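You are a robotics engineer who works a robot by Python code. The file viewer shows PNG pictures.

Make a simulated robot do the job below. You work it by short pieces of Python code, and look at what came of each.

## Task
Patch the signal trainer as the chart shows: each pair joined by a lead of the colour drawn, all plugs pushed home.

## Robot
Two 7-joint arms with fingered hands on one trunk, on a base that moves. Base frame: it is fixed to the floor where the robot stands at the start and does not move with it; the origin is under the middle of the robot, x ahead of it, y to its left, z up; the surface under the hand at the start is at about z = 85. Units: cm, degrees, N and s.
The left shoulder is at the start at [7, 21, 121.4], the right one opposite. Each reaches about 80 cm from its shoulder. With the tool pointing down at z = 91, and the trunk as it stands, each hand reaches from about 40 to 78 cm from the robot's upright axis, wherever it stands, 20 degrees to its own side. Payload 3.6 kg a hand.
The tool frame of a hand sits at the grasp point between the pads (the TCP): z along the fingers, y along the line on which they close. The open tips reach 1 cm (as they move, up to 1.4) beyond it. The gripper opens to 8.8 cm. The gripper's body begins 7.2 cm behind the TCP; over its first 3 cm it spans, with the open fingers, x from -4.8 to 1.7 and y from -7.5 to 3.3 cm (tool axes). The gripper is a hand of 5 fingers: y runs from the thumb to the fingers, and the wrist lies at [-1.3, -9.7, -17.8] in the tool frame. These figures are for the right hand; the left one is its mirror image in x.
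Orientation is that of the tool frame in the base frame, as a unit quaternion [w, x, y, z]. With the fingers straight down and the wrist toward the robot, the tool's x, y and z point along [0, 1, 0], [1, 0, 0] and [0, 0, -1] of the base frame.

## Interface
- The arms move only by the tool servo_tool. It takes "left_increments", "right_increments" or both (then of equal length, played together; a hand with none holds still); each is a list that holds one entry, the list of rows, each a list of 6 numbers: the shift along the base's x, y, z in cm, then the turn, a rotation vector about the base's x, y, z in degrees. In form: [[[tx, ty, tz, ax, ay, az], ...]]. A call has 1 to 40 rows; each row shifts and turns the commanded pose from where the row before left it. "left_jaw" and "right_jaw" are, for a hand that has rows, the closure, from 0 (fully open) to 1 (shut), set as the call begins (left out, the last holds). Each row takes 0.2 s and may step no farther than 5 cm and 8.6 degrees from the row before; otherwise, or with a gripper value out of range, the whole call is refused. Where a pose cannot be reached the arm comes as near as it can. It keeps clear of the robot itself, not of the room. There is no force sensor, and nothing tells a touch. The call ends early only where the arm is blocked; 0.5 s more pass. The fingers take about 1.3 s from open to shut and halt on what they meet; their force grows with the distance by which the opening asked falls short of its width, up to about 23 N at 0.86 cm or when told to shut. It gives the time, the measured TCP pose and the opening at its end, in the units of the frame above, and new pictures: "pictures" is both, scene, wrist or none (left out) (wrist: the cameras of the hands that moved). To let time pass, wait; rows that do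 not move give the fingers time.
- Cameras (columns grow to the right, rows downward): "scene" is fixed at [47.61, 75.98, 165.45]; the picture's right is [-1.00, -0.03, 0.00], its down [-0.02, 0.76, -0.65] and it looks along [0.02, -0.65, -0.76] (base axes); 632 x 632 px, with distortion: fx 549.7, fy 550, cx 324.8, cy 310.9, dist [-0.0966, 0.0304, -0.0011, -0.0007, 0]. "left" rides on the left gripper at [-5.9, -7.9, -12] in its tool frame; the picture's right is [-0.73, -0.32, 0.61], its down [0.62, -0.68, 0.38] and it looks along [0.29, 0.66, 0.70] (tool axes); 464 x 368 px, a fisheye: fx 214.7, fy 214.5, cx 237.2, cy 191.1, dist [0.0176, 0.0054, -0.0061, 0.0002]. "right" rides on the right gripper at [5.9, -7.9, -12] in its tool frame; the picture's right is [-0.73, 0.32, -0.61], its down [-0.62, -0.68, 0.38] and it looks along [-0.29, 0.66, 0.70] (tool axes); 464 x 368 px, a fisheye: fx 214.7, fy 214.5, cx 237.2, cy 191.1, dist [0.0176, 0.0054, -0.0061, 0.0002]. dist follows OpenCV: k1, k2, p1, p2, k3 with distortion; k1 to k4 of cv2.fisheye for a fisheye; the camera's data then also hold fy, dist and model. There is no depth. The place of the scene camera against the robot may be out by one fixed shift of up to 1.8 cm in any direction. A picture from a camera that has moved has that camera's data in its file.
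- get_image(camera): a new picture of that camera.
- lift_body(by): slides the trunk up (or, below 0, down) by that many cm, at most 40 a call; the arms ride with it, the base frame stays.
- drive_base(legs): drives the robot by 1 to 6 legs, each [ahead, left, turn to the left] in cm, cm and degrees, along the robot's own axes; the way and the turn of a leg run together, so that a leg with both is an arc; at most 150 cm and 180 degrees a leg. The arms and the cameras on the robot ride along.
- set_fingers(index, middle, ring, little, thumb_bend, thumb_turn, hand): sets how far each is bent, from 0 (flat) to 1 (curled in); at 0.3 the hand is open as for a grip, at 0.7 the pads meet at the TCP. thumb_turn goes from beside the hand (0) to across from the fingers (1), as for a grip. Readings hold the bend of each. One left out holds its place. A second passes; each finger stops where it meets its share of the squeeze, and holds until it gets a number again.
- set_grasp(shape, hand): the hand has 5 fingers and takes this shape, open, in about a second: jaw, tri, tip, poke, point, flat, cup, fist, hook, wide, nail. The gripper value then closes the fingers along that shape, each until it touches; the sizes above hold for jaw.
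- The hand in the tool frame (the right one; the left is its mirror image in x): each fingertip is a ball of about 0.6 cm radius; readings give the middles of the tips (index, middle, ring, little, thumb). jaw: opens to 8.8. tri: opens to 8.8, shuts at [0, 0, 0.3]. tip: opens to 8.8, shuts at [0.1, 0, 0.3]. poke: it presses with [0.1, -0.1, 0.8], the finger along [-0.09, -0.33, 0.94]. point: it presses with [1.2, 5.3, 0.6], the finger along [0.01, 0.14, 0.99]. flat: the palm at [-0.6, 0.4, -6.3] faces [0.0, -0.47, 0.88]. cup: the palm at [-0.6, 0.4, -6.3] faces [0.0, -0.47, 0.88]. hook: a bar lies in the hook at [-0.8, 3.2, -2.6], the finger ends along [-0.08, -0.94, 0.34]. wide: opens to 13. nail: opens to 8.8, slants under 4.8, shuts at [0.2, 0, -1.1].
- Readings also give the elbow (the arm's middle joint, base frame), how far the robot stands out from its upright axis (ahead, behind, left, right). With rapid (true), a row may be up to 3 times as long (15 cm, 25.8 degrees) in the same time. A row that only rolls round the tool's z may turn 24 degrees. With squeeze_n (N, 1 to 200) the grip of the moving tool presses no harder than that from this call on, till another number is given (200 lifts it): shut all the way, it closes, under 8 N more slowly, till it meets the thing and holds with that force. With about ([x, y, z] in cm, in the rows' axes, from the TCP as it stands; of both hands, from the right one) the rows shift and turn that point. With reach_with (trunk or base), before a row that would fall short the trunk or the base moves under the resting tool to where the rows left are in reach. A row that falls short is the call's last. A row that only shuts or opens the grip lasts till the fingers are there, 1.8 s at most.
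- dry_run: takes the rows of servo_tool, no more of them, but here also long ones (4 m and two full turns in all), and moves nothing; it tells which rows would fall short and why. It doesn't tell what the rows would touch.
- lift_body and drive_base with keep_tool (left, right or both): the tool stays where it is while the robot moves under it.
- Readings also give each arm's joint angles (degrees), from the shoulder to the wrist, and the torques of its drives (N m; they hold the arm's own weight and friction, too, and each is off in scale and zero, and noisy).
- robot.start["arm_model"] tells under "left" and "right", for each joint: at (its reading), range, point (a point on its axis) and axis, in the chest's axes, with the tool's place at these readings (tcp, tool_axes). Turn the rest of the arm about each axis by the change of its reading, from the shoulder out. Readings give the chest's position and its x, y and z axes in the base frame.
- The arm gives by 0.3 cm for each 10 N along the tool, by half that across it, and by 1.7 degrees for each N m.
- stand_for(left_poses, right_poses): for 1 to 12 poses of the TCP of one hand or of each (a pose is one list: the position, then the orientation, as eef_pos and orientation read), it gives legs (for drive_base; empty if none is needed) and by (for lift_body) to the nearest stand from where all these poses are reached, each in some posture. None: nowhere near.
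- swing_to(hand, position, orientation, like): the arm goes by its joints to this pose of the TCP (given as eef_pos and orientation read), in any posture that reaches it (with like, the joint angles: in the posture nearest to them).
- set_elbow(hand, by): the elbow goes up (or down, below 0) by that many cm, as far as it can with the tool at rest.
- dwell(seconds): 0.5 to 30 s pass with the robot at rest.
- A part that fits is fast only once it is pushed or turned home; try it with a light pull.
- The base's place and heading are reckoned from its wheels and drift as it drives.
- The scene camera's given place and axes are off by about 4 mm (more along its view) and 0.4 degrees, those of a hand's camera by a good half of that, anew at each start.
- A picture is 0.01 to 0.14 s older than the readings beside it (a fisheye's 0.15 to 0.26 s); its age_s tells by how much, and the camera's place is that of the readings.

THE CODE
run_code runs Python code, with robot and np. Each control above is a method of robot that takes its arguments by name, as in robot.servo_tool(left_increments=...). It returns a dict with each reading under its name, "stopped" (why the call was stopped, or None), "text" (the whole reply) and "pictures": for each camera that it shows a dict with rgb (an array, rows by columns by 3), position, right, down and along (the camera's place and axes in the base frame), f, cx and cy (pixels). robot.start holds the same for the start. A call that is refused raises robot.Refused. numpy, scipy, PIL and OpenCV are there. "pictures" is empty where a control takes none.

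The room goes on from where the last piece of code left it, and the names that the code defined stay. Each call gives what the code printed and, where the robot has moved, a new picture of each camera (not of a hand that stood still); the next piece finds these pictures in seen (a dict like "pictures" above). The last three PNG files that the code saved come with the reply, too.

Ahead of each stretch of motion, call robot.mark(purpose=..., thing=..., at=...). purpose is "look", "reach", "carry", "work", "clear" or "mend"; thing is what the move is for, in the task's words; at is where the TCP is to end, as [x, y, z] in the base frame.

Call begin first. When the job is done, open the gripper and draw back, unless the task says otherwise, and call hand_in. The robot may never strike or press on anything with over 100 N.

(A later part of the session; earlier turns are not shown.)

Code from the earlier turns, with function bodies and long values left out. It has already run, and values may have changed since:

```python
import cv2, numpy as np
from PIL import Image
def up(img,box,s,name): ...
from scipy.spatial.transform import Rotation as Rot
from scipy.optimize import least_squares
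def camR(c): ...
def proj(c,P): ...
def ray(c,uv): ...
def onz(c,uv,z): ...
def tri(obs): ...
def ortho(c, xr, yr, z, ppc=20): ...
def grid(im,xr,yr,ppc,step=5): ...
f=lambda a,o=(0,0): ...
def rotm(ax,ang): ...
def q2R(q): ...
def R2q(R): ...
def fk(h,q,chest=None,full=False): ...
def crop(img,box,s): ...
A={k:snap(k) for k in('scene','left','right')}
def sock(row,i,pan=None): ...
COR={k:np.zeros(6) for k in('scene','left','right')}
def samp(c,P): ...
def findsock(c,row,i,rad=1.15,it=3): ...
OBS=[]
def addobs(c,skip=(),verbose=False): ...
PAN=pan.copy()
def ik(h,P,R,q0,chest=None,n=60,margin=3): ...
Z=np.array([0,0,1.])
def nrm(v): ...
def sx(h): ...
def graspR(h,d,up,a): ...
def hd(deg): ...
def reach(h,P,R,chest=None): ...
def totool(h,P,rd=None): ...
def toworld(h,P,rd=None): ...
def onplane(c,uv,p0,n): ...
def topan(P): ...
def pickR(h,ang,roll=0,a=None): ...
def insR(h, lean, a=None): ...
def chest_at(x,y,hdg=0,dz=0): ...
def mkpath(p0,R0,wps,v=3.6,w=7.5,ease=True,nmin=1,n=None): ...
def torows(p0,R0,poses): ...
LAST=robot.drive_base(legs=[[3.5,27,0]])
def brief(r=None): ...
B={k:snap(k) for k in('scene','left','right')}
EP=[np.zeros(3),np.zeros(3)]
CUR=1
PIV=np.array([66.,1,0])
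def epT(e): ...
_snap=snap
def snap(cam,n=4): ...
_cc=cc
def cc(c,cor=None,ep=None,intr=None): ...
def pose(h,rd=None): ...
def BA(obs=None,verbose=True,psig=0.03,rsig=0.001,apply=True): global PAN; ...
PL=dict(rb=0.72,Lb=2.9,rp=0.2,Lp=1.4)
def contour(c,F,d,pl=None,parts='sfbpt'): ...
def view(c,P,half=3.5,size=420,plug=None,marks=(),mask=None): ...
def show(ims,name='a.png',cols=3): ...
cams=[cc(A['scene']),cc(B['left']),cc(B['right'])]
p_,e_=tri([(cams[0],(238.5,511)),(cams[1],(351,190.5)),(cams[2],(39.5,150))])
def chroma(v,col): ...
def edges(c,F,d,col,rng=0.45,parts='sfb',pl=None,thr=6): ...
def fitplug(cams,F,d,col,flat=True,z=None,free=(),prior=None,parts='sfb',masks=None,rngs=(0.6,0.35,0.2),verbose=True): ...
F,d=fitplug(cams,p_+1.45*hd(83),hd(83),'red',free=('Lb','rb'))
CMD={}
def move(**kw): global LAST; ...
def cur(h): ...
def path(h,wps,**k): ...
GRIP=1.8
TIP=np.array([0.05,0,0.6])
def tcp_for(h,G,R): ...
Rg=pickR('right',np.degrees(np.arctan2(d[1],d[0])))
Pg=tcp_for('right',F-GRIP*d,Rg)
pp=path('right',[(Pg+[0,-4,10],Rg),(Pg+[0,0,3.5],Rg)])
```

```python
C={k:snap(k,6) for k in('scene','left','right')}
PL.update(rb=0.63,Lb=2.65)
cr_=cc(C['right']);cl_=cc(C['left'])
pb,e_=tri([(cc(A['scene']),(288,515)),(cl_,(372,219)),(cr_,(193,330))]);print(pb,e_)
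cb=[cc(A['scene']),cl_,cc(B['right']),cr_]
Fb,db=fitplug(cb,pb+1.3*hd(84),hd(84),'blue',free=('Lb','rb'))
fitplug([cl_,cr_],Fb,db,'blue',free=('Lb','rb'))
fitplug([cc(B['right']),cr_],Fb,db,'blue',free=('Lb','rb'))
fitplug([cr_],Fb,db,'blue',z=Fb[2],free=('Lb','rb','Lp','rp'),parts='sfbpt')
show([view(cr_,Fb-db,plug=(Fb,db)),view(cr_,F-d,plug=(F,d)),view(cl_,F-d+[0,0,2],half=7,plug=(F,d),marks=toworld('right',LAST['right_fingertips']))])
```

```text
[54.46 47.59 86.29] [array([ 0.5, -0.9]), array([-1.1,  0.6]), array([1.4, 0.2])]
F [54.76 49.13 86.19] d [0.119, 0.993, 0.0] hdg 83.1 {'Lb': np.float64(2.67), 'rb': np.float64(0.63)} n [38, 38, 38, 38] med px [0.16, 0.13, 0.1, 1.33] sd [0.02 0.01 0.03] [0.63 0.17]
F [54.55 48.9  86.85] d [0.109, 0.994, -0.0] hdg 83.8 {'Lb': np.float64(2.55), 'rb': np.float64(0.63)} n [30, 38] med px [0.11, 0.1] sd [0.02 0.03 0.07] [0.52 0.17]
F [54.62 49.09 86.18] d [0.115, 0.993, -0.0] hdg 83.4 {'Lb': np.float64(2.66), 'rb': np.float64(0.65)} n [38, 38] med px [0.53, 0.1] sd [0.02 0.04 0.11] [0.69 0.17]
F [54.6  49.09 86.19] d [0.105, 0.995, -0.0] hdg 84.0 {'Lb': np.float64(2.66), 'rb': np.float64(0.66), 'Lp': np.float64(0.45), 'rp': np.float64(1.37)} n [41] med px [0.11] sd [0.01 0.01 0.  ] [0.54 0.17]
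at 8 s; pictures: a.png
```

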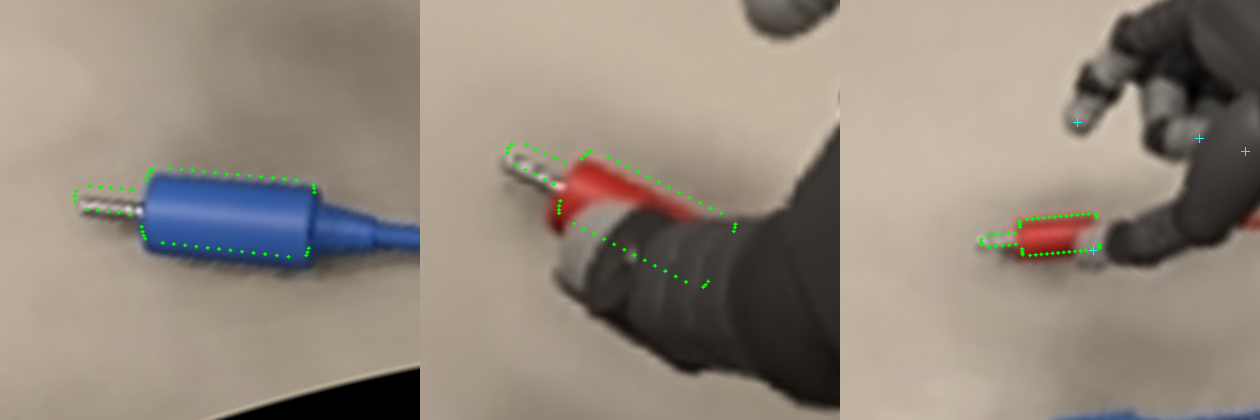

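```python
PL.update(rb=0.64,Lb=2.65,Lp=1.3,rp=0.19)
ZP=86.15
init={'redL':((238.5,511),82),'redR':((293,313),-97),'blueAL':((288,515),84),'blueAR':((324.5,314),-94),'blackL':((321,540),86),'blackR':((351,329),-95),
'blueBL':((377,417),92),'blueBR':((364.5,254),-90),'yellowAL':((385,319),82),'yellowAR':((404,193.5),-97),'blueCL':((316,254),84),'blueCR':((340.5,151),-96),
'yellowBL':((343.5,229),83),'yellowBR':((366.5,135),-97),'yellowCn':((378,228),155),'yellowCf':((232,176),-28),'blueDn':((404,174.5),174),'blueDf':((250,159),-6),'yellowDL':((110,446),86),'yellowDR':((182,272),-95)}
def colof(n): return [c for c in('red','blue','black','yellow') if n.startswith(c)][0]
PLUG={}
scB=cc(B['scene']);scA=cc(A['scene'])
for n,(uv,a) in init.items():
    c=scA if n in('redL','blueAL','blackL','blueBL') else scB
    p_=onz(c,uv,ZP)[0]; print(n,end=' ')
    PLUG[n]=fitplug([c],p_+PL['Lb']/2*hd(a),hd(a),colof(n),z=ZP,rngs=(.5,.3,.2))
def inview(c,P,m=8):
    uv=proj(c,P)[0];H,W=c['rgb'].shape[:2]
    return m<uv[0]<W-m and m<uv[1]<H-m and (c['model']!='fisheye' or np.hypot(uv[0]-c['cx'],uv[1]-c['cy'])<225)
def plugobs(craw,names):
    c=cc(craw);out=[]
    for n in names:
        F,d=PLUG[n]
        if not inview(c,F-1.3*d) or np.linalg.norm(F-c['position'])>(135 if c['name']=='scene' else 62):continue
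        try:F2,d2=fitplug([c],F,d,colof(n),z=F[2],rngs=(.5,.3,.2),verbose=False)
        except Exception as e: continue
        q,nn,ok,tag,gm=edges(c,F2,d2,colof(n),.2); r_=((contour(c,F2,d2,parts='sfb')[1]-q)*nn).sum(1)
        good=ok&(np.abs(r_)<.6)&(gm>8)
        if good.sum()>=33 and d2@d>0.995 and np.linalg.norm(F2-F)<1.0: out.append((n,proj(c,F2-PL['Lb']/2*d2)[0]))
    return out
OBS.append(dict(cam={k:v for k,v in C['right'].items() if k not in('rgb','f32')},o=[]))
for o,cr in zip(OBS,[A['scene'],A['left'],A['right'],B['left'],B['right'],C['right']]):
    o['p']=plugobs(cr,list(PLUG)); print(cr['name'],[n for n,_ in o['p']])
```

```text
redL F [62.04 48.52 86.15] d [0.132, 0.991, 0.0] hdg 82.4 {} n [38] med px [0.14] sd [0.03 0.02 0.  ] [1.06 0.17]
redR F [56.13  8.16 86.15] d [-0.145, -0.989, -0.0] hdg -98.3 {} n [38] med px [0.13] sd [0.03 0.04 0.  ] [1.15 0.17]
blueAL F [54.76 49.11 86.15] d [0.11, 0.994, 0.0] hdg 83.7 {} n [38] med px [0.18] sd [0.03 0.02 0.  ] [1.13 0.17]
blueAR F [50.26  8.5  86.15] d [-0.107, -0.994, -0.0] hdg -96.1 {} n [38] med px [0.18] sd [0.03 0.04 0.  ] [1.23 0.17]
blackL F [49.82 52.54 86.15] d [0.116, 0.993, 0.0] hdg 83.3 {} n [38] med px [0.13] sd [0.03 0.02 0.  ] [1.02 0.17]
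blackR F [45.28 11.91 86.15] d [-0.09, -0.996, -0.0] hdg -95.1 {} n [38] med px [0.07] sd [0.02 0.03 0.  ] [1.02 0.17]
blueBL F [41.26 32.58 86.15] d [-0.042, 0.999, 0.0] hdg 92.4 {} n [38] med px [0.2] sd [0.03 0.03 0.  ] [1.18 0.17]
blueBR F [42.71 -8.19 86.15] d [0.067, -0.998, -0.0] hdg -86.2 {} n [38] med px [0.16] sd [0.03 0.05 0.  ] [1.21 0.17]
yellowAL F [39.41 11.95 86.15] d [0.148, 0.989, 0.0] hdg 81.5 {} n [38] med px [0.16] sd [0.03 0.04 0.  ] [1.31 0.17]
yellowAR F [ 32.77 -28.13  86.15] d [-0.124, -0.992, -0.0] hdg -97.1 {} n [38] med px [0.09] sd [0.03 0.07 0.  ] [1.19 0.17]
blueCL F [52.88 -4.9  86.15] d [0.109, 0.994, 0.0] hdg 83.7 {} n [38] med px [0.17] sd [0.03 0.06 0.  ] [1.22 0.17]
blueCR F [ 46.83 -44.28  86.15] d [-0.532, -0.847, 0.0] hdg -122.2 {} n [15] med px [0.08] sd [0.25 0.2  0.  ] [8.04 0.17]
yellowBL F [ 47.1  -13.14  86.15] d [0.138, 0.99, 0.0] hdg 82.1 {} n [38] med px [0.19] sd [0.03 0.1  0.  ] [1.55 0.17]
yellowBR F [ 40.93 -52.14  86.15] d [-0.262, -0.965, -0.0] hdg -105.2 {} n [38] med px [0.13] sd [0.04 0.1  0.  ] [1.5  0.17]
yellowCn F [ 38.45 -14.72  86.15] d [-0.891, 0.455, 0.0] hdg 152.9 {} n [38] med px [0.15] sd [0.04 0.05 0.  ] [2.21 0.17]
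yellowCf F [ 74.6  -33.58  86.15] d [0.868, -0.496, -0.0] hdg -29.7 {} n [38] med px [0.12] sd [0.04 0.05 0.  ] [1.84 0.17]
blueDn F [ 31.02 -34.54  86.15] d [-1.0, 0.013, -0.0] hdg 179.3 {} n [38] med px [0.13] sd [0.04 0.08 0.  ] [3.02 0.17]
blueDf F [ 71.4  -39.8   86.15] d [1.0, -0.03, -0.0] hdg -1.7 {} n [38] med px [0.03] sd [0.02 0.06 0.  ] [2.25 0.17]
yellowDL F [83.69 39.06 86.15] d [0.12, 0.993, 0.0] hdg 83.1 {} n [38] med px [0.14] sd [0.03 0.03 0.  ] [1.11 0.17]
yellowDR F [79.17 -1.48 86.15] d [-0.124, -0.992, -0.0] hdg -97.1 {} n [38] med px [0.1] sd [0.03 0.05 0.  ] [1.26 0.17]
scene ['redL', 'redR', 'blueAL', 'blueAR', 'blackR', 'blueBL', 'yellowAL', 'yellowDL', 'yellowDR']
left ['redR', 'blueAR', 'blackL', 'blackR', 'blueBL', 'yellowAL', 'blueCL', 'yellowDL']
right ['redR', 'blueBR', 'blueCL', 'yellowBL', 'yellowCn', 'yellowDR']
left ['redL', 'blueAL', 'blackL', 'yellowDL']
right ['redL', 'redR', 'blueAR', 'blackR', 'blueCL', 'yellowDL']
right ['blueAL', 'yellowDL']
at 8 s; pictures: none, as the robot has not moved
```

```python
LM={n:(PLUG[n][0]-PL['Lb']/2*PLUG[n][1])[:2] for n in PLUG}
def BA(verbose=True,psig=0.03,rsig=0.001,apply=True,extra=None):
    global PAN,ZP
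    obs=OBS; names=['scene','left','right']; n=len(obs); ne=len(EP)-1
    cnt={}
    for o in obs:
        for k,_ in o.get('p',[]):cnt[k]=cnt.get(k,0)+1
    L=[k for k in cnt if cnt[k]>1]; nl=len(L); i1=25+3*ne; i2=i1+2*nl
    def unpack(x):
        return x[:6],{k:x[6+6*j:12+6*j] for j,k in enumerate(names)},x[24],[np.zeros(3)]+list(x[25:i1].reshape(ne,3)),x[i1:i2].reshape(nl,2),x[i2:].reshape(n,6)
    IDX=[[a*10+b for a,b,_ in o['o']]+[20+L.index(k) for k,_ in o.get('p',[]) if k in L] for o in obs]
    UU=[np.array([u for _,_,u in o['o']]+[u for k,u in o.get('p',[]) if k in L]).reshape(-1,2) for o in obs]
    SG=[np.where(np.array(i)<20,0.07,0.22)[:,None] for i in IDX]
    def res(x,parts=False):
        pan,cor,zp,ep,lm,per=unpack(x); R=[]
        SK=np.array([sock(a,b,pan) for a in(0,1) for b in range(10)]); SK=np.vstack([SK,np.c_[lm,np.full(nl,zp)]])
        for o,e,ri,U,sg in zip(obs,per,IDX,UU,SG):
            c=cc(o['cam'],cor[o['cam']['name']]+e,ep[o['cam']['ep']])
            R.append(((proj(c,SK[ri])-U)/sg).ravel() if len(ri) else np.zeros(0))
        if parts: return R
        R.append(cor['scene']/np.r_[[1.0]*3,[0.007]*3])
        for k in('left','right'): R.append(cor[k]/np.r_[[0.2]*3,[0.004]*3])
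        for o,e in zip(obs,per): R.append(e/np.r_[[psig]*3,[rsig]*3]*(30 if o['cam']['name']=='scene' else 1))
        for a,b in zip(ep[:-1],ep[1:]): R.append((b-a)/[.7,.7,.007])
        R.append([(pan[4]-4.5)/.2,(pan[5]-7.5)/.2])
        for cam,P,u,s in TIPOBS: R.append((proj(_cc(cam,cor[cam['name']]),P)[0]-u)/s)
        return np.concatenate(R)
    x0=np.r_[PAN,COR['scene'],COR['left'],COR['right'],ZP,np.ravel(EP[1:]),np.ravel([LM[k] for k in L]),np.concatenate([o.get('per',np.zeros(6)) for o in obs])]
    sol=least_squares(res,x0,x_scale='jac',loss='soft_l1',f_scale=1.5,max_nfev=20)
    pan,cor,zp,ep,lm,per=unpack(sol.x); sd=np.sqrt(np.diag(np.linalg.inv(sol.jac.T@sol.jac)))
    if verbose:
        print('pan',pan[:3],np.degrees(pan[3]).round(3),pan[4:].round(3).tolist(),'sd',sd[:3],'zplug %.2f +- %.2f'%(zp,sd[24]))
        for j,k in enumerate(names): print(k,cor[k][:3],np.degrees(cor[k][3:]),'sd',sd[6+6*j:9+6*j])
        print('ep',[np.r_[e[:2],np.degrees(e[2])].round(2).tolist() for e in ep[1:]])
        print('rms',[float(round(np.sqrt((r_**2).mean()),1)) if len(r_) else 0 for r_ in res(sol.x,True)])
        print('per',np.abs(per[:,:3]).max(1),np.degrees(np.abs(per[:,3:]).max(1)))
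    if apply:
        PAN=pan.copy();ZP=zp;COR.update({k:v.copy() for k,v in cor.items()});EP[:]=[e.copy() for e in ep]
        for o,e in zip(obs,per):o['per']=e.copy()
        for k,v in zip(L,lm):LM[k]=v.copy()
TIPOBS=[]
BA()
def tipview(c,P,r=0.6,size=300,half=1.6):
    im=view(c,P,half,size,marks=[P]); cv2.circle(im,(size//2,size//2),int(r/half*size/2),(0,255,0),1,cv2.LINE_AA); return im
ims=[]
for h in('right','left'):
    for j in(0,4): ims.append(tipview(cc(C[h]),toworld(h,LAST[h+'_fingertips'][j])))
for j in(0,4): ims.append(tipview(cc(C['left']),toworld('right',LAST['right_fingertips'][j])))
for j in(0,4): ims.append(tipview(cc(C['scene']),toworld('right',LAST['right_fingertips'][j])))
show(ims,cols=4)
```

```text
pan [66.99  0.98 90.59] -6.202 [4.566, 7.556] sd [0.24 0.17 0.29] zplug 86.40 +- 0.31
scene [-0.76 -0.19  0.68] [-0.27  0.04 -0.1 ] sd [0.24 0.17 0.3 ]
left [0.07 0.02 0.17] [-0.34 -0.12 -0.22] sd [0.12 0.14 0.17]
right [ 0.18 -0.06 -0.42] [ 0.03  0.08 -0.12] sd [0.14 0.16 0.22]
ep [[0.13, 0.47, 0.12]]
rms [0.6, 0.5, 0.7, 0.4, 0.7, 0.8]
per [0.   0.01 0.1  0.01 0.03 0.01] [0.   0.03 0.04 0.04 0.07 0.05]
at 8 s; pictures: a.png
```

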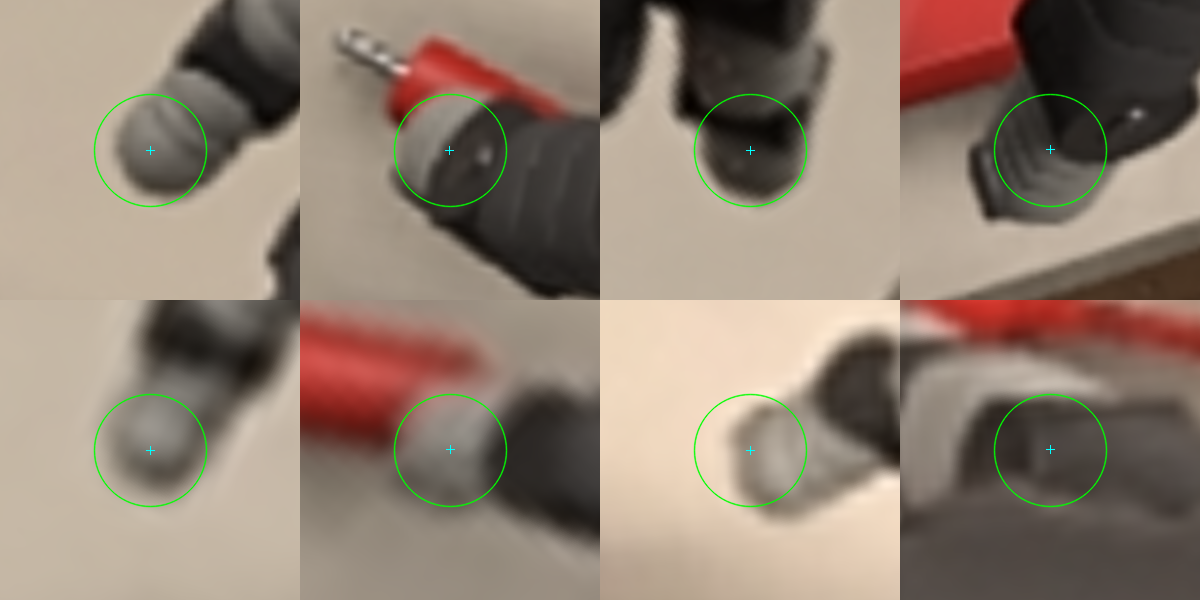

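```python
def unview(c,P,xy,half,size):
    C_=c['position'];a=nrm(P-C_);r_=nrm(np.cross(a,Z if abs(a[2])<.9 else np.array([1.,0,0])));dn=np.cross(a,r_)
    g=(np.array(xy,float)-(size-1)/2)*2*half/size
    return proj(c,P+g[0]*r_+g[1]*dn)[0]
def meta(c): return {k:v for k,v in c.items() if k not in('rgb','f32')}
def addtip(craw,h,j,xy,sig_cm=0.05,half=1.6,size=300,rd=None):
    rd=rd or LAST
    Pw=toworld(h,rd[h+'_fingertips'][j],rd); Pr=np.array(rd[h+'_eef_pos'])+q2R(rd[h+'_orientation'])@rd[h+'_fingertips'][j]
    c=cc(craw); TIPOBS.append((meta(craw),Pr,unview(c,Pw,xy,half,size),sig_cm*c['f']/np.linalg.norm(Pw-c['position'])))
import inspect
addtip(C['right'],'right',0,(163,148),0.06);addtip(C['left'],'left',0,(153,148),0.08);addtip(C['left'],'right',0,(153,143),0.07);addtip(C['scene'],'right',0,(177,160),0.08)
def tipres(cor,ep):
    R=[]
    for cam,P,u,s in TIPOBS:
        if cam['name']=='scene':
            Rr,t=epT(ep[cam['ep']]);P=Rr@P+t
        R.append((proj(_cc(cam,cor[cam['name']]),P)[0]-u)/s)
    return R
def BA(verbose=True,psig=0.03,rsig=0.001,apply=True):
    global PAN,ZP
    obs=OBS; names=['scene','left','right']; n=len(obs); ne=len(EP)-1
    cnt={}
    for o in obs:
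        for k,_ in o.get('p',[]):cnt[k]=cnt.get(k,0)+1
    L=[k for k in cnt if cnt[k]>1]; nl=len(L); i1=25+3*ne; i2=i1+2*nl
    def unpack(x):
        return x[:6],{k:x[6+6*j:12+6*j] for j,k in enumerate(names)},x[24],[np.zeros(3)]+list(x[25:i1].reshape(ne,3)),x[i1:i2].reshape(nl,2),x[i2:].reshape(n,6)
    IDX=[[a*10+b for a,b,_ in o['o']]+[20+L.index(k) for k,_ in o.get('p',[]) if k in L] for o in obs]
    UU=[np.array([u for _,_,u in o['o']]+[u for k,u in o.get('p',[]) if k in L]).reshape(-1,2) for o in obs]
    SG=[np.where(np.array(i)<20,0.07,0.22)[:,None] for i in IDX]
    cache={}
    def res(x,parts=False):
        pan,cor,zp,ep,lm,per=unpack(x); R=[]
        SK=np.array([sock(a,b,pan) for a in(0,1) for b in range(10)]); SK=np.vstack([SK,np.c_[lm,np.full(nl,zp)]])
        for j,(o,e,ri,U,sg) in enumerate(zip(obs,per,IDX,UU,SG)):
            k_=cor[o['cam']['name']]+e; e_=ep[o['cam']['ep']]; key=(j,k_.tobytes(),e_.tobytes(),SK[ri].tobytes())
            if key not in cache: cache[key]=((proj(cc(o['cam'],k_,e_),SK[ri])-U)/sg).ravel() if len(ri) else np.zeros(0)
            R.append(cache[key])
        if parts: return R
        R.append(cor['scene']/np.r_[[1.0]*3,[0.007]*3])
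        for k in('left','right'): R.append(cor[k]/np.r_[[0.2]*3,[0.004]*3])
        for o,e in zip(obs,per): R.append(e/np.r_[[psig]*3,[rsig]*3]*(30 if o['cam']['name']=='scene' else 1))
        for a,b in zip(ep[:-1],ep[1:]): R.append((b-a)/[.7,.7,.007])
        R.append([(pan[4]-4.5)/.2,(pan[5]-7.5)/.2])
        return np.concatenate(R+tipres(cor,ep))
    x0=np.r_[PAN,COR['scene'],COR['left'],COR['right'],ZP,np.ravel(EP[1:]),np.ravel([LM[k] for k in L]),np.concatenate([o.get('per',np.zeros(6)) for o in obs])]
    sol=least_squares(res,x0,x_scale='jac',loss='soft_l1',f_scale=1.5,max_nfev=20)
    pan,cor,zp,ep,lm,per=unpack(sol.x); sd=np.sqrt(np.diag(np.linalg.inv(sol.jac.T@sol.jac)))
    if verbose:
        print('pan',pan[:3],np.degrees(pan[3]).round(3),pan[4:].round(3).tolist(),'sd',sd[:3],'zplug %.2f +- %.2f'%(zp,sd[24]))
        for j,k in enumerate(names): print(k,cor[k][:3],np.degrees(cor[k][3:]),'sd',sd[6+6*j:9+6*j])
        print('ep',[np.r_[e[:2],np.degrees(e[2])].round(2).tolist() for e in ep[1:]])
        print('rms',[float(round(np.sqrt((r_**2).mean()),1)) if len(r_) else 0 for r_ in res(sol.x,True)],'tips',np.round(tipres(cor,ep),1).tolist())
        print('per',np.abs(per[:,:3]).max(1),np.degrees(np.abs(per[:,3:]).max(1)))
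    if apply:
        PAN=pan.copy();ZP=zp;COR.update({k:v.copy() for k,v in cor.items()});EP[:]=[e.copy() for e in ep]
        for o,e in zip(obs,per):o['per']=e.copy()
        for k,v in zip(L,lm):LM[k]=v.copy()
BA()
F,d=fitplug([cc(C['scene']),cc(B['left'])],F,d,'red',z=ZP)
print(pose('right')[0],CMD['right'][0],LM['redL'])
```

```text
pan [67.1   0.99 90.34] -6.256 [4.579, 7.58] sd [0.11 0.07 0.14] zplug 86.14 +- 0.15
scene [-0.89 -0.    0.51] [-0.28  0.08 -0.07] sd [0.17 0.12 0.18]
left [0.06 0.1  0.33] [-0.32 -0.1  -0.17] sd [0.06 0.06 0.1 ]
right [ 0.08 -0.06 -0.29] [-0.01  0.09 -0.09] sd [0.06 0.06 0.11]
ep [[0.16, 0.53, 0.12]]
rms [0.6, 0.5, 0.7, 0.5, 0.7, 1.0] tips [[-0.8, 0.2], [-0.1, -0.4], [0.9, -0.2], [-0.6, 1.4]]
per [0.   0.01 0.11 0.02 0.04 0.02] [0.   0.03 0.05 0.04 0.07 0.05]
F [62.02 48.68 86.14] d [0.136, 0.991, 0.0] hdg 82.2 {} n [33, 38] med px [0.2, 0.1] sd [0.02 0.02 0.  ] [0.94 0.18]
[61.52 46.31 90.5 ] [61.72 46.33 90.2 ] [61.83 47.37]
at 8 s; pictures: none, as the robot has not moved
```

```python
GRIP=1.65; TIP=np.array([0.03,-0.05,0.28])
Rg=pickR('right',82.2); G=F-GRIP*d; Pg=tcp_for('right',G,Rg)
def bias(h): return pose(h)[0]-cur(h)[0]
def tips(h): return toworld(h,np.array(LAST[h+'_fingertips'])[[0,4]])
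move(right=path('right',[(Pg+[0,0,.5]-bias('right')*[1,1,0],Rg)],v=1.5))
print(tips('right'),G)
D={k:snap(k,4) for k in('scene','left','right')}
show([view(cc(D[k]),G,plug=(F,d),marks=tips('right')) for k in D])
```

```text
right n 4 at [61.76 46.72 87.12] err [-0.26 -0.13  0.28] [-0.05 -0.04 -0.04] open 3.22 elbow [37.97, 9.89, 108.87] stopped None
[[64.01 46.62 86.94]
 [59.44 47.23 86.9 ]] [61.79 47.04 86.14]
at 9 s; pictures: scene, right, a.png
```

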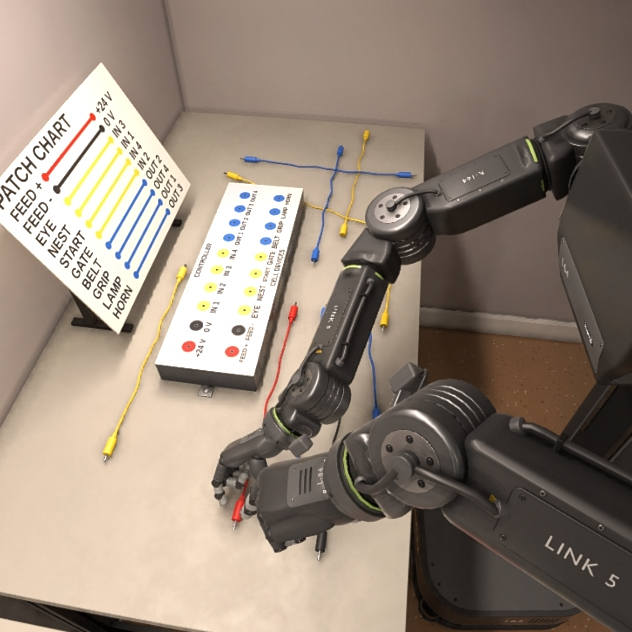

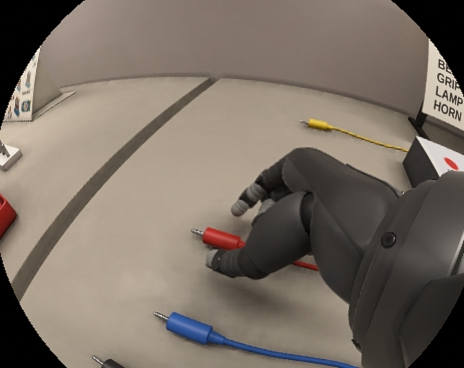

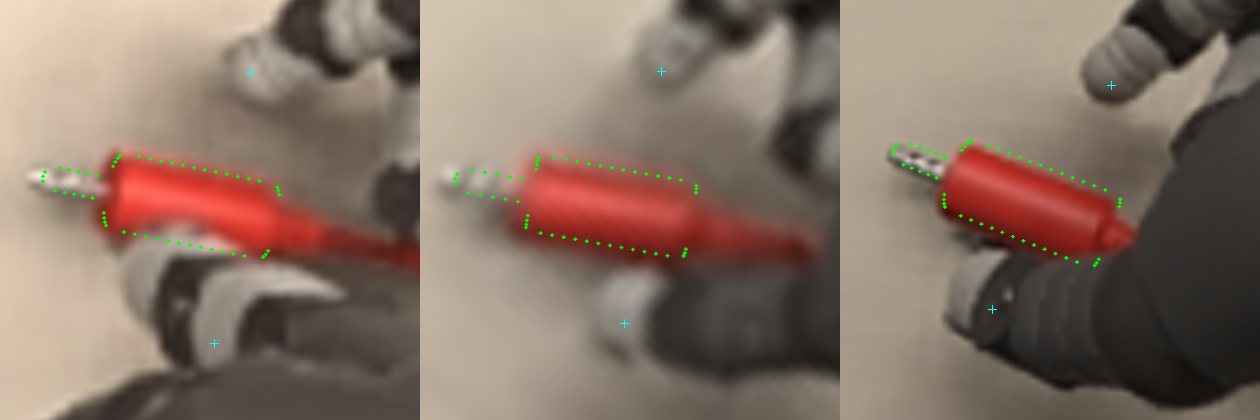

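```python
for nm,S_ in(('A',A),('C',C),('D',D)):
    for k in S_:
        if nm=='A' and k!='scene':continue
        print(nm,k,end=' ');fitplug([cc(S_[k])],F,d,'red',z=ZP,parts='sf')
print('B left',end=' ');fitplug([cc(B['left'])],F,d,'red',z=ZP,parts='sf')
F2,d2=fitplug([cc(D[k]) for k in D],F,d,'red',parts='sf')
show([view(cc(D['left']),G-2*d,half=7,size=600,plug=(F2,d2)),view(cc(D['scene']),G-2*d,half=7,size=600,plug=(F2,d2))])
```

```text
A scene F [62.   48.66 86.14] d [0.133, 0.991, 0.0] hdg 82.4 {} n [32] med px [0.13] sd [0.03 0.03 0.  ] [1.04 0.17]
C scene F [62.11 48.74 86.14] d [0.148, 0.989, 0.0] hdg 81.5 {} n [30] med px [0.16] sd [0.03 0.03 0.  ] [1.13 0.17]
C left F [62.01 48.84 86.14] d [0.129, 0.992, 0.0] hdg 82.6 {} n [30] med px [0.08] sd [0.03 0.03 0.  ] [1.49 0.17]
C right F [61.9  48.74 86.14] d [0.083, 0.997, -0.0] hdg 85.2 {} n [18] med px [0.16] sd [0.03 0.03 0.  ] [1.24 0.17]
D scene F [62.11 48.77 86.14] d [0.14, 0.99, -0.0] hdg 81.9 {} n [31] med px [0.2] sd [0.03 0.03 0.  ] [1.15 0.17]
D left F [62.01 48.85 86.14] d [0.157, 0.988, 0.0] hdg 80.9 {} n [32] med px [0.04] sd [0.03 0.03 0.  ] [1.1  0.17]
D right F [61.92 48.71 86.14] d [0.141, 0.99, -0.0] hdg 81.9 {} n [32] med px [0.14] sd [0.02 0.01 0.  ] [0.76 0.17]
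B left F [62.04 48.68 86.14] d [0.155, 0.988, 0.0] hdg 81.1 {} n [32] med px [0.06] sd [0.03 0.03 0.  ] [1.14 0.17]
F [62.2  48.82 85.71] d [0.146, 0.989, -0.0] hdg 81.6 {} n [25, 32, 32] med px [0.27, 0.04, 0.18] sd [0.03 0.02 0.05] [0.54 0.17]
at 9 s; pictures: a.png
```

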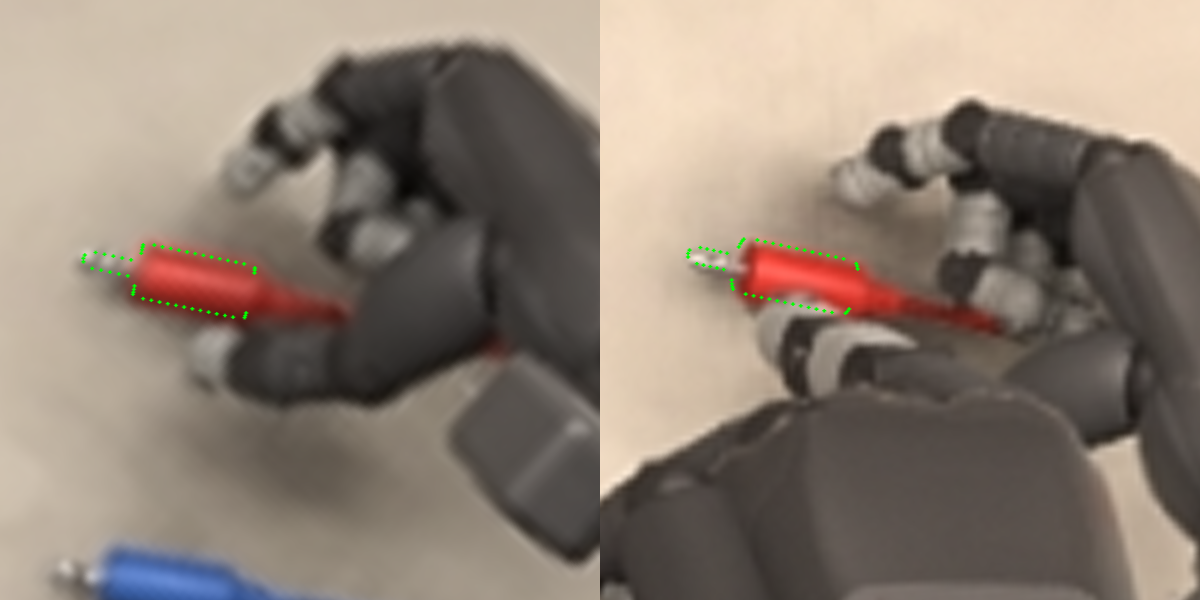

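```python
PLUG['redL']=(np.array([62.0,48.78,ZP]),d)
for k in('left','right'):
    o=addobs(D[k]); o['p']=plugobs(D[k],['redL','blueAL','blackL','yellowDL']); print(k,len(o['o']),[n for n,_ in o['p']]); OBS.append(o)
for o in OBS[:5]:
    if o['cam']['ep']==1 and o['cam']['name']=='left': o['p']=[]
BA()
F2,d2=fitplug([cc(D[k]) for k in D],F,d,'red',parts='sf')
show([tipview(cc(D[k]),tips('right')[j]) for k in D for j in(0,1)],cols=6)
```

```text
left 4 ['redL', 'blueAL', 'blackL', 'yellowDL']
right 1 ['redL', 'blueAL']
pan [67.21  0.94 90.15] -6.3 [4.596, 7.606] sd [0.09 0.07 0.12] zplug 85.93 +- 0.13
scene [-0.99  0.15  0.32] [-0.27  0.11 -0.03] sd [0.17 0.11 0.18]
left [0.06 0.13 0.4 ] [-0.26 -0.07 -0.13] sd [0.06 0.06 0.09]
right [ 0.07 -0.05 -0.28] [-0.02  0.11 -0.08] sd [0.05 0.05 0.1 ]
ep [[0.21, 0.58, 0.09]]
rms [0.5, 0.5, 0.7, 0.5, 0.7, 2.4, 0.4, 0.7] tips [[-0.7, 0.0], [-0.2, -0.6], [1.0, -0.4], [-0.1, -0.3]]
per [0.   0.01 0.06 0.02 0.06 0.07 0.01 0.16] [0.   0.03 0.02 0.09 0.07 0.05 0.05 0.03]
F [62.28 48.9  85.67] d [0.145, 0.989, -0.0] hdg 81.7 {} n [27, 32, 32] med px [0.14, 0.1, 0.17] sd [0.03 0.01 0.04] [0.55 0.17]
at 9 s; pictures: a.png
```

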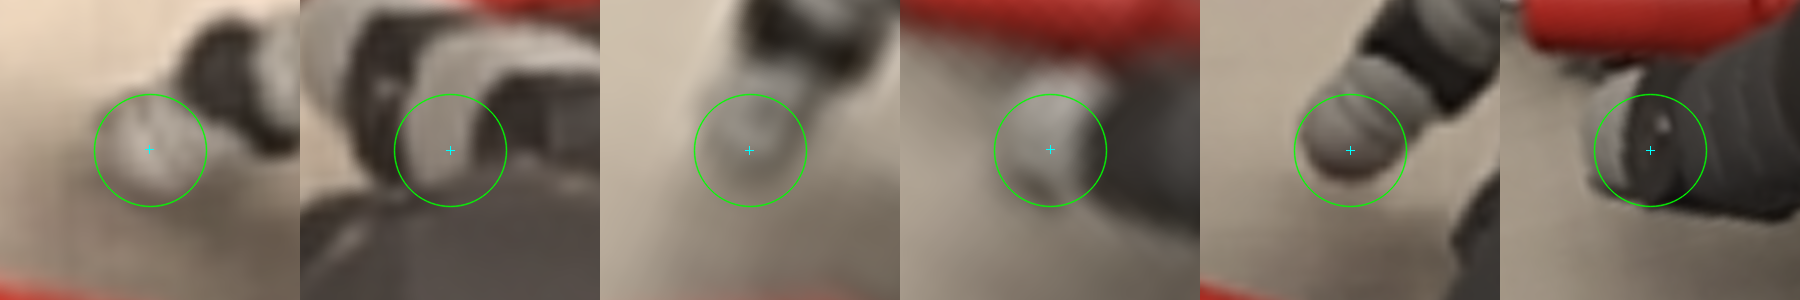

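```python
OBS[-1]['o']=[]
F=np.array([62.22,48.86,85.8]);d=hd(81.8);G=F-GRIP*d
Pg=tcp_for('right',G,Rg); b=bias('right');print(b)
move(right=path('right',[(Pg+[0,0,.05]-b,Rg)],v=0.6))
print(tips('right'),G,LAST['right_joint torques'],LAST['right_bend'])
robot.mark(purpose="reach",thing="red lead's left plug",at=Pg.tolist())
move(right=[cur('right')],right_jaw=1.0)
print(tips('right'),LAST['right_fingertips'],LAST['right_joint torques'],LAST['right_bend'])
D={k:snap(k,4) for k in('scene','left','right')}
show([view(cc(D[k]),G,plug=(F,d),marks=tips('right')) for k in D])
```

```text
[-0.19 -0.08  0.28]
right n 4 at [62.   47.07 86.  ] err [-0.2  -0.02  0.24] [ 0.03  0.03 -0.04] open 3.22 elbow [37.04, 10.61, 107.2] stopped None
[[64.24 46.97 85.82]
 [59.68 47.59 85.79]] [61.98 47.23 85.8 ] [10.39, -4.29, 4.2, 1.73, -0.43, 0.26, -0.09] [0.54, 0.93, 0.95, 0.96, 0.56, 1.0]
right n 1 at [61.98 47.08 85.98] err [-0.22 -0.01  0.22] [ 0.05 -0.09 -0.17] open 1.01 elbow [37.07, 10.74, 107.08] stopped None
[[63.05 47.34 86.  ]
 [60.85 47.44 85.82]] [[0.32, 1.03, 0.25], [-0.76, -0.34, -4.63], [-1.99, -0.65, -5.1], [-2.96, -0.71, -5.54], [0.05, -1.17, 0.25]] [10.2, -4.18, 3.6, 1.54, -0.44, 0.14, -0.02] [0.67, 0.98, 0.99, 1.0, 0.65, 1.0]
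at 13 s; pictures: scene, right, a.png
```

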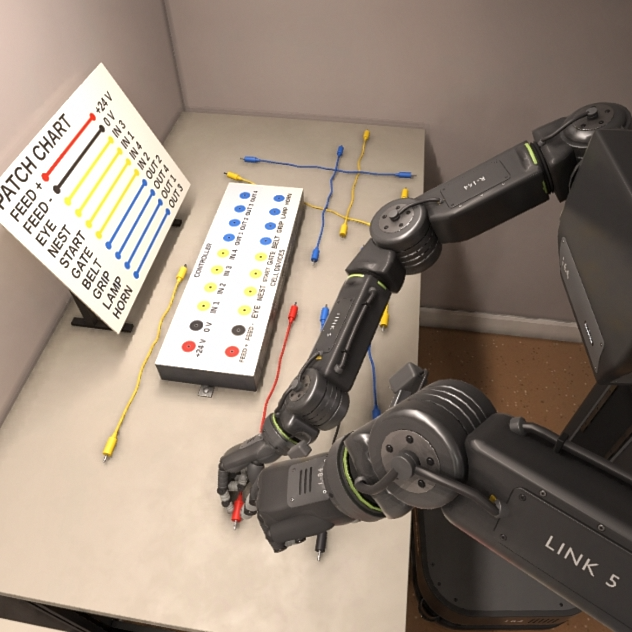

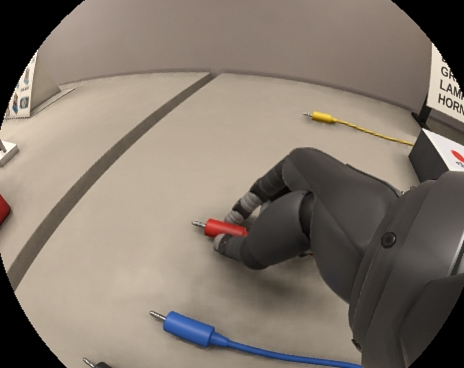

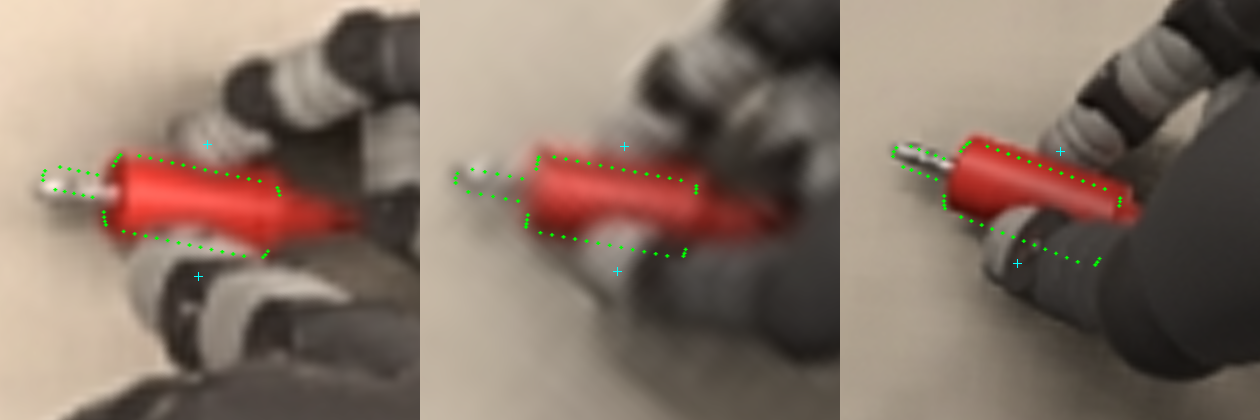

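```python
robot.mark(purpose="carry",thing="red plug to +24 V",at=(sock(1,0)+[0,0,2]).tolist())
p,R=cur('right')
move(right=path('right',[(p+[0,-.5,3],R),(p+[2,-4,9],R)],v=2.5))
print(LAST['right_fingertips'])
D={k:snap(k,4) for k in('scene','left','right')}
G=tips('right').mean(0); R=pose('right')[1]; d=R@[np.cos(np.radians(40)),0,np.sin(np.radians(40))]
F,d=fitplug([cc(D[k]) for k in D],G+GRIP*d,d,'red',flat=False,parts='sf')
print('tool',totool('right',F),d@R)
show([view(cc(D[k]),G,plug=(F,d),marks=tips('right')) for k in D])
```

```text
right n 6 at [64.02 42.98 95.03] err [-0.17 -0.12  0.27] [ 0.05 -0.09 -0.17] open 1.11 elbow [39.64, 5.35, 111.5] stopped None
[[0.07, 0.92, 0.36], [-0.65, -0.3, -4.92], [-2.12, -0.49, -5.38], [-3.1, -0.66, -5.91], [0.05, -1.16, 0.25]]
F [64.14 44.81 95.18] d [-0.048, 0.963, 0.264] hdg 92.9 {} n [31, 26, 24] med px [0.28, 0.28, 0.26] sd [0.02 0.03 0.05] [1.44 2.42]
tool [ 1.49 -0.14  1.06] [ 0.9  -0.18  0.41]
at 14 s; pictures: scene, right, a.png
```

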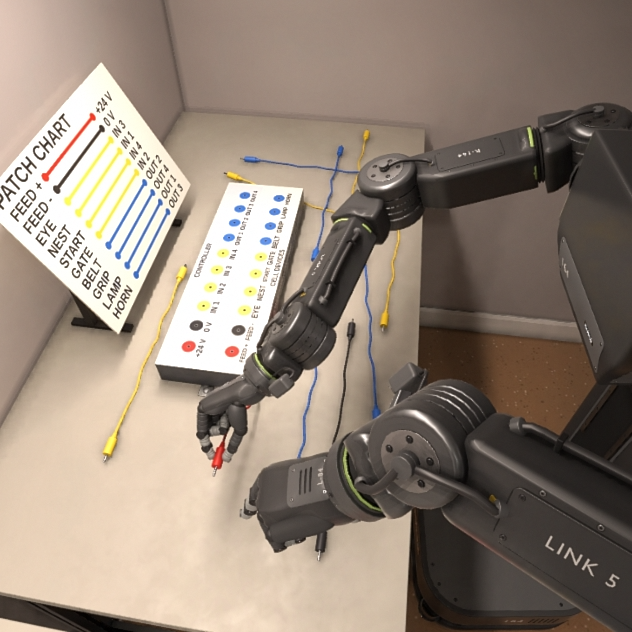

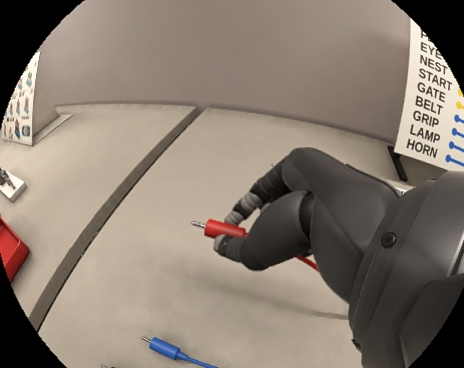

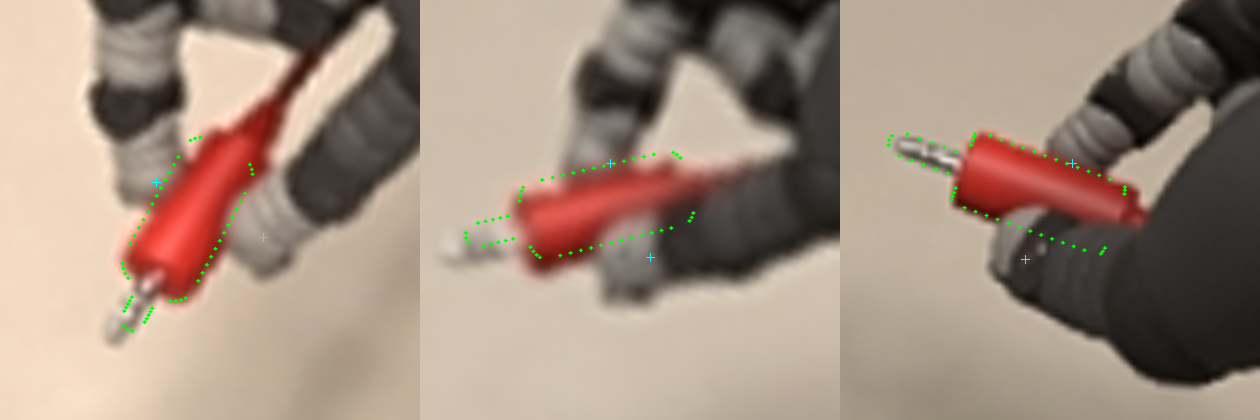

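```python
def fingers(h,rd=None):
    """capsules (a,b,r) of thumb and index in world"""
    rd=rd or LAST; t=np.array(rd[h+'_fingertips']); s=np.array([sx(h),1,1])
    i,th=t[0],t[4]
    I=[i,i+s*[0.15,0.5,-1.3],i+s*[0.35,1.5,-3.1],s*[1.0,2.3,-6.7]]
    T=[th,th+s*[0,-0.5,-1.8],s*[0.1,-2.5,-4.2],s*[0.2,-2.5,-7.3]]
    caps=[(I[0],I[1],.58),(I[1],I[2],.66),(I[2],I[3],.72),(T[0],T[1],.7),(T[1],T[2],.8),(T[2],T[3],1.25)]
    return [(toworld(h,a,rd),toworld(h,b,rd),r_) for a,b,r_ in caps]
def segdist(p1,q1,p2,q2):
    """closest distance between many segments p1-q1 and one segment p2-q2"""
    ts=np.linspace(0,1,12); Q=p2+(q2-p2)*ts[:,None]
    d1=q1-p1; L2=(d1*d1).sum(-1)
    t=np.clip(((Q[None]-p1[:,None])*d1[:,None]).sum(-1)/L2[:,None],0,1)
    return np.linalg.norm(p1[:,None]+t[...,None]*d1[:,None]-Q[None],axis=-1).min(1)
def fmask(h,pad=0.08):
    caps=fingers(h)
    def m(c,X):
        v=c['position']-X; v/=np.linalg.norm(v,axis=1)[:,None]; ok=np.ones(len(X),bool)
        for a,b,r_ in caps: ok&=segdist(X+0.35*v,X+12*v,a,b)>r_+pad
        return ok
    return m
def pinobs(c,F,d):
    """pin centre line and tip in the picture: list of (s, pixel, normal) and tip pixel"""
    C_=c['position'];v=nrm(C_-F);cs=v@d;sn=np.sqrt(1-cs*cs);e=nrm(d-v*cs);w=np.cross(v,e);ppc=c['f']/np.linalg.norm(C_-F)
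    s0=(0.1+1.0/ppc+(-cs*PL['rb'] if cs<0 else cs*PL['rb']))/sn
    hw=PL['rp']+0.12+1.6/ppc; t=np.linspace(-hw,hw,41); L=PL['Lp']
    ss=np.arange(min(s0,L-.45),L+.5+1.5/ppc,0.04)
    V=samp(c,F+ss[:,None,None]*d+t[None,:,None]*w)
    a=V[:,:3].mean(1);b=V[:,-3:].mean(1);lam=np.clip((t/PL['rp']*.5+.5),0,1)[None,:,None]
    bg=a[:,None]*(1-lam)+b[:,None]*lam; Dv=np.linalg.norm(V-bg,axis=2)
    body=ss<L-.25; lev=np.percentile(Dv[body].max(1),30)
    W=np.clip((Dv-.2*lev)/(.45*lev),0,1)
    out=[]
    for idx in np.array_split(np.where(body)[0],2):
        if len(idx)==0:continue
        pr=np.percentile(W[idx],70,axis=0); 
        if pr.max()<.5: continue
        on=np.where(pr>.5)[0]; pr[on[0]:on[-1]]=1; tc=(pr*t).sum()/pr.sum(); out.append((ss[idx].mean(),tc))
    pr=W[:,np.abs(t-(out[-1][1] if out else 0))<PL['rp']*.8].max(1); on=np.where(pr>.5)[0]
    tip=ss[on[-1]] if len(on) and on[-1]<len(ss)-1 else None
    return out,tip,w,e,lev
def fitheld(cams,h,F,d,col,off=0.08,parts='sfb',usepin=True,rngs=(0.6,0.35,0.2,0.2),verbose=True,dprior=None):
    F=np.array(F,float);d=nrm(d);n=len(cams);O=np.zeros((n,3));mk=fmask(h) if h else (lambda c,X:np.ones(len(X),bool));off=np.broadcast_to(off,n)
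    for it,rng in enumerate(rngs):
        E=[];Pn=[]
        for j,c in enumerate(cams):
            e=list(edges(c,F+O[j],d,col,rng,parts)); e[2]&=mk(c,contour(c,F+O[j],d,None,parts)[0]); E.append(e)
            Pn.append(pinobs(c,F+O[j],d) if usepin and it>0 else None)
        e1=nrm(np.cross(d,Z if abs(d[2])<.8 else [1,0,0]));e2=np.cross(d,e1);F0=F.copy();O0=O.copy()
        def un(x): return F+x[:3],nrm(d+x[3]*e1+x[4]*e2),x[5:5+n],x[5+n:].reshape(n,3)
        def res(x,parts_=False):
            F2,d2,bias,O2=un(x);R=[];Q=[]
            for j,(c,e,b) in enumerate(zip(cams,E,bias)):
                uv=contour(c,F2+O2[j],d2,None,parts)[1]
                R.append((((uv-e[0])*e[1]).sum(1)+b)[e[2]]/0.4)
                if Pn[j] is not None:
                    out,tip,w,ee,lev=Pn[j];ppc=c['f']/np.linalg.norm(c['position']-F0)
                    q=[((F2+O2[j]+s*d2-(F0+O0[j]+s*d))@w-tc)*ppc/0.25 for s,tc in out]
                    Q.append(np.array(q))
            if parts_:return R,Q
            R+=Q+[bias/0.3,x[:5]/3,(O2/off[:,None]).ravel()]
            if dprior is not None:R.append((d2-dprior[0])/dprior[1])
            return np.concatenate(R)
        sol=least_squares(res,np.r_[np.zeros(5+n),O.ravel()],loss='cauchy' if it>0 else 'soft_l1',f_scale=1.5,max_nfev=15)
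        rr,qq=res(sol.x,True);F,d,bias,O=un(sol.x)
    sd=np.sqrt(np.diag(np.linalg.inv(sol.jac.T@sol.jac)))
    if verbose:
        print('F',F,'d',d.round(3).tolist(),'n',[len(r_) for r_ in rr],'med',[round(float(np.median(np.abs(r_))*.4),2) if len(r_) else None for r_ in rr],'pin',[(q*.25).round(1).tolist() for q in qq],'tip',[None if (p is None or p[1] is None) else round(p[1],2) for p in Pn],'sd',sd[:3],np.degrees(sd[3:5]),'off',O.round(2).tolist())
        if h: print('  in tool',totool(h,F),(d@pose(h)[1]).round(3).tolist(),'a=%.1f'%np.degrees(np.arcsin(d@pose(h)[1][:,2])))
    return F,d,O
def showheld(cams,h,F,d,O,name='a.png',half=3.0,marks=(),at=None):
    mk=fmask(h) if h else None
    show([view(c,F if at is None else at,half,plug=(F+o,d),mask=mk(c,contour(c,F+o,d)[0]) if mk else None,marks=marks) for c,o in zip(cams,O)],name)
cams=[cc(D[k]) for k in D]
d=R@nrm([.77,-.1,.62]);F=toworld('right',[1.3,-.15,1.3])
F,d,O=fitheld(cams,'right',F,d,'red',off=0.12)
showheld(cams,'right',F,d,O)
```

```text
F [64.21 44.79 94.96] d [0.084, 0.996, 0.038] n [29, 28, 24] med [0.27, 0.07, 0.17] pin [[-0.1, -0.6], [-0.8, -0.6], [-0.7, -0.1]] tip [np.float64(1.47), np.float64(1.35), np.float64(1.32)] sd [0.13 0.11 0.22] [1.55 2.68] off [[-0.02, -0.03, 0.01], [-0.02, 0.23, -0.04], [0.04, -0.06, 0.03]]
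  in tool [ 1.35 -0.07  1.22] [0.788, -0.055, 0.613] a=37.8
at 14 s; pictures: a.png
```

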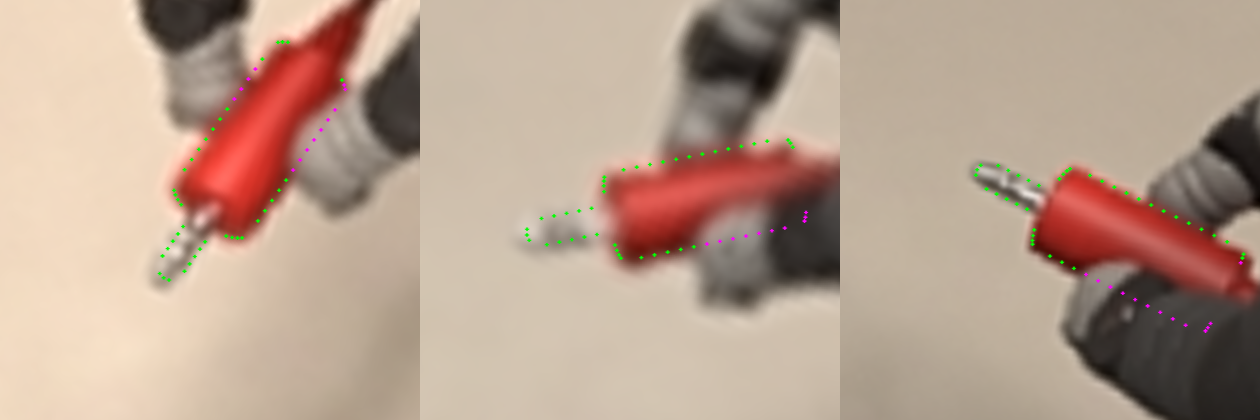

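```python
HOLD={}
def sethold(h,F,d): HOLD[h]=(totool(h,F),d@pose(h)[1])
sethold('right',F,d)
def insPose(h,S_,lean,gap,dw=-Z):
    """TCP pose that puts the pin tip 'gap' above point S_"""
    Ft,dt=HOLD[h]; a=nrm(dt); b=nrm(-Z+a*a[2]); b2=nrm(hd(lean)-dw*(dw@hd(lean)))
    R=np.c_[dw,b2,np.cross(dw,b2)]@np.c_[a,b,np.cross(a,b)].T
    return S_+[0,0,gap]-R@(Ft+PL['Lp']*dt),R
def slerp(R0,R1,t): return Rot.from_rotvec(t*Rot.from_matrix(R1@R0.T).as_rotvec()).as_matrix()@R0
Ph,Rh=insPose('right',sock(1,0),190,1.5); print(Ph)
p,R=cur('right')
pr=path('right',[((p+Ph)/2+[1,1,3],slerp(R,Rh,.55)),(Ph+[0,0,1.5],slerp(R,Rh,.97)),(Ph,Rh)])
pl_=path('left',[([57,44,100],pickR('left',-100))]); pl_=[cur('left')]*max(0,len(pr)-len(pl_))+pl_
print(len(pr),len(pl_))
if move(right=pr,left=pl_,dry=True):
    move(right=pr,left=pl_,left_jaw=0.62); brief()
```

```text
[73.13 21.04 94.77]
19 19
dry: 19 rows; every row is in reach
left n 19 at [ 56.94  43.91 100.14] err [-0.06 -0.09  0.14] [-0.02 -0.13 -0.22] open 3.41 elbow [28.45, 72.39, 127.01] stopped None
right n 19 at [73.02 20.97 94.84] err [-0.11 -0.06  0.07] [ 0.15  0.33 -0.11] open 1.12 elbow [38.48, -6.16, 119.05] stopped None
t 18.8 stopped None base [3.2, 27.05, 0.2] chest z 121.48
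left [56.8, 43.34, 100.14] open 3.41 q [-66.2, 123.7, 43.0, 105.8, 132.7, -10.9, 13.2] elbow [28.45, 72.39, 127.01]
right [72.84, 20.38, 94.84] open 1.12 q [87.6, 27.8, -116.2, 68.7, 0.7, 11.7, 29.8] elbow [38.48, -6.16, 119.05]
at 19 s; pictures: scene, right, left
```

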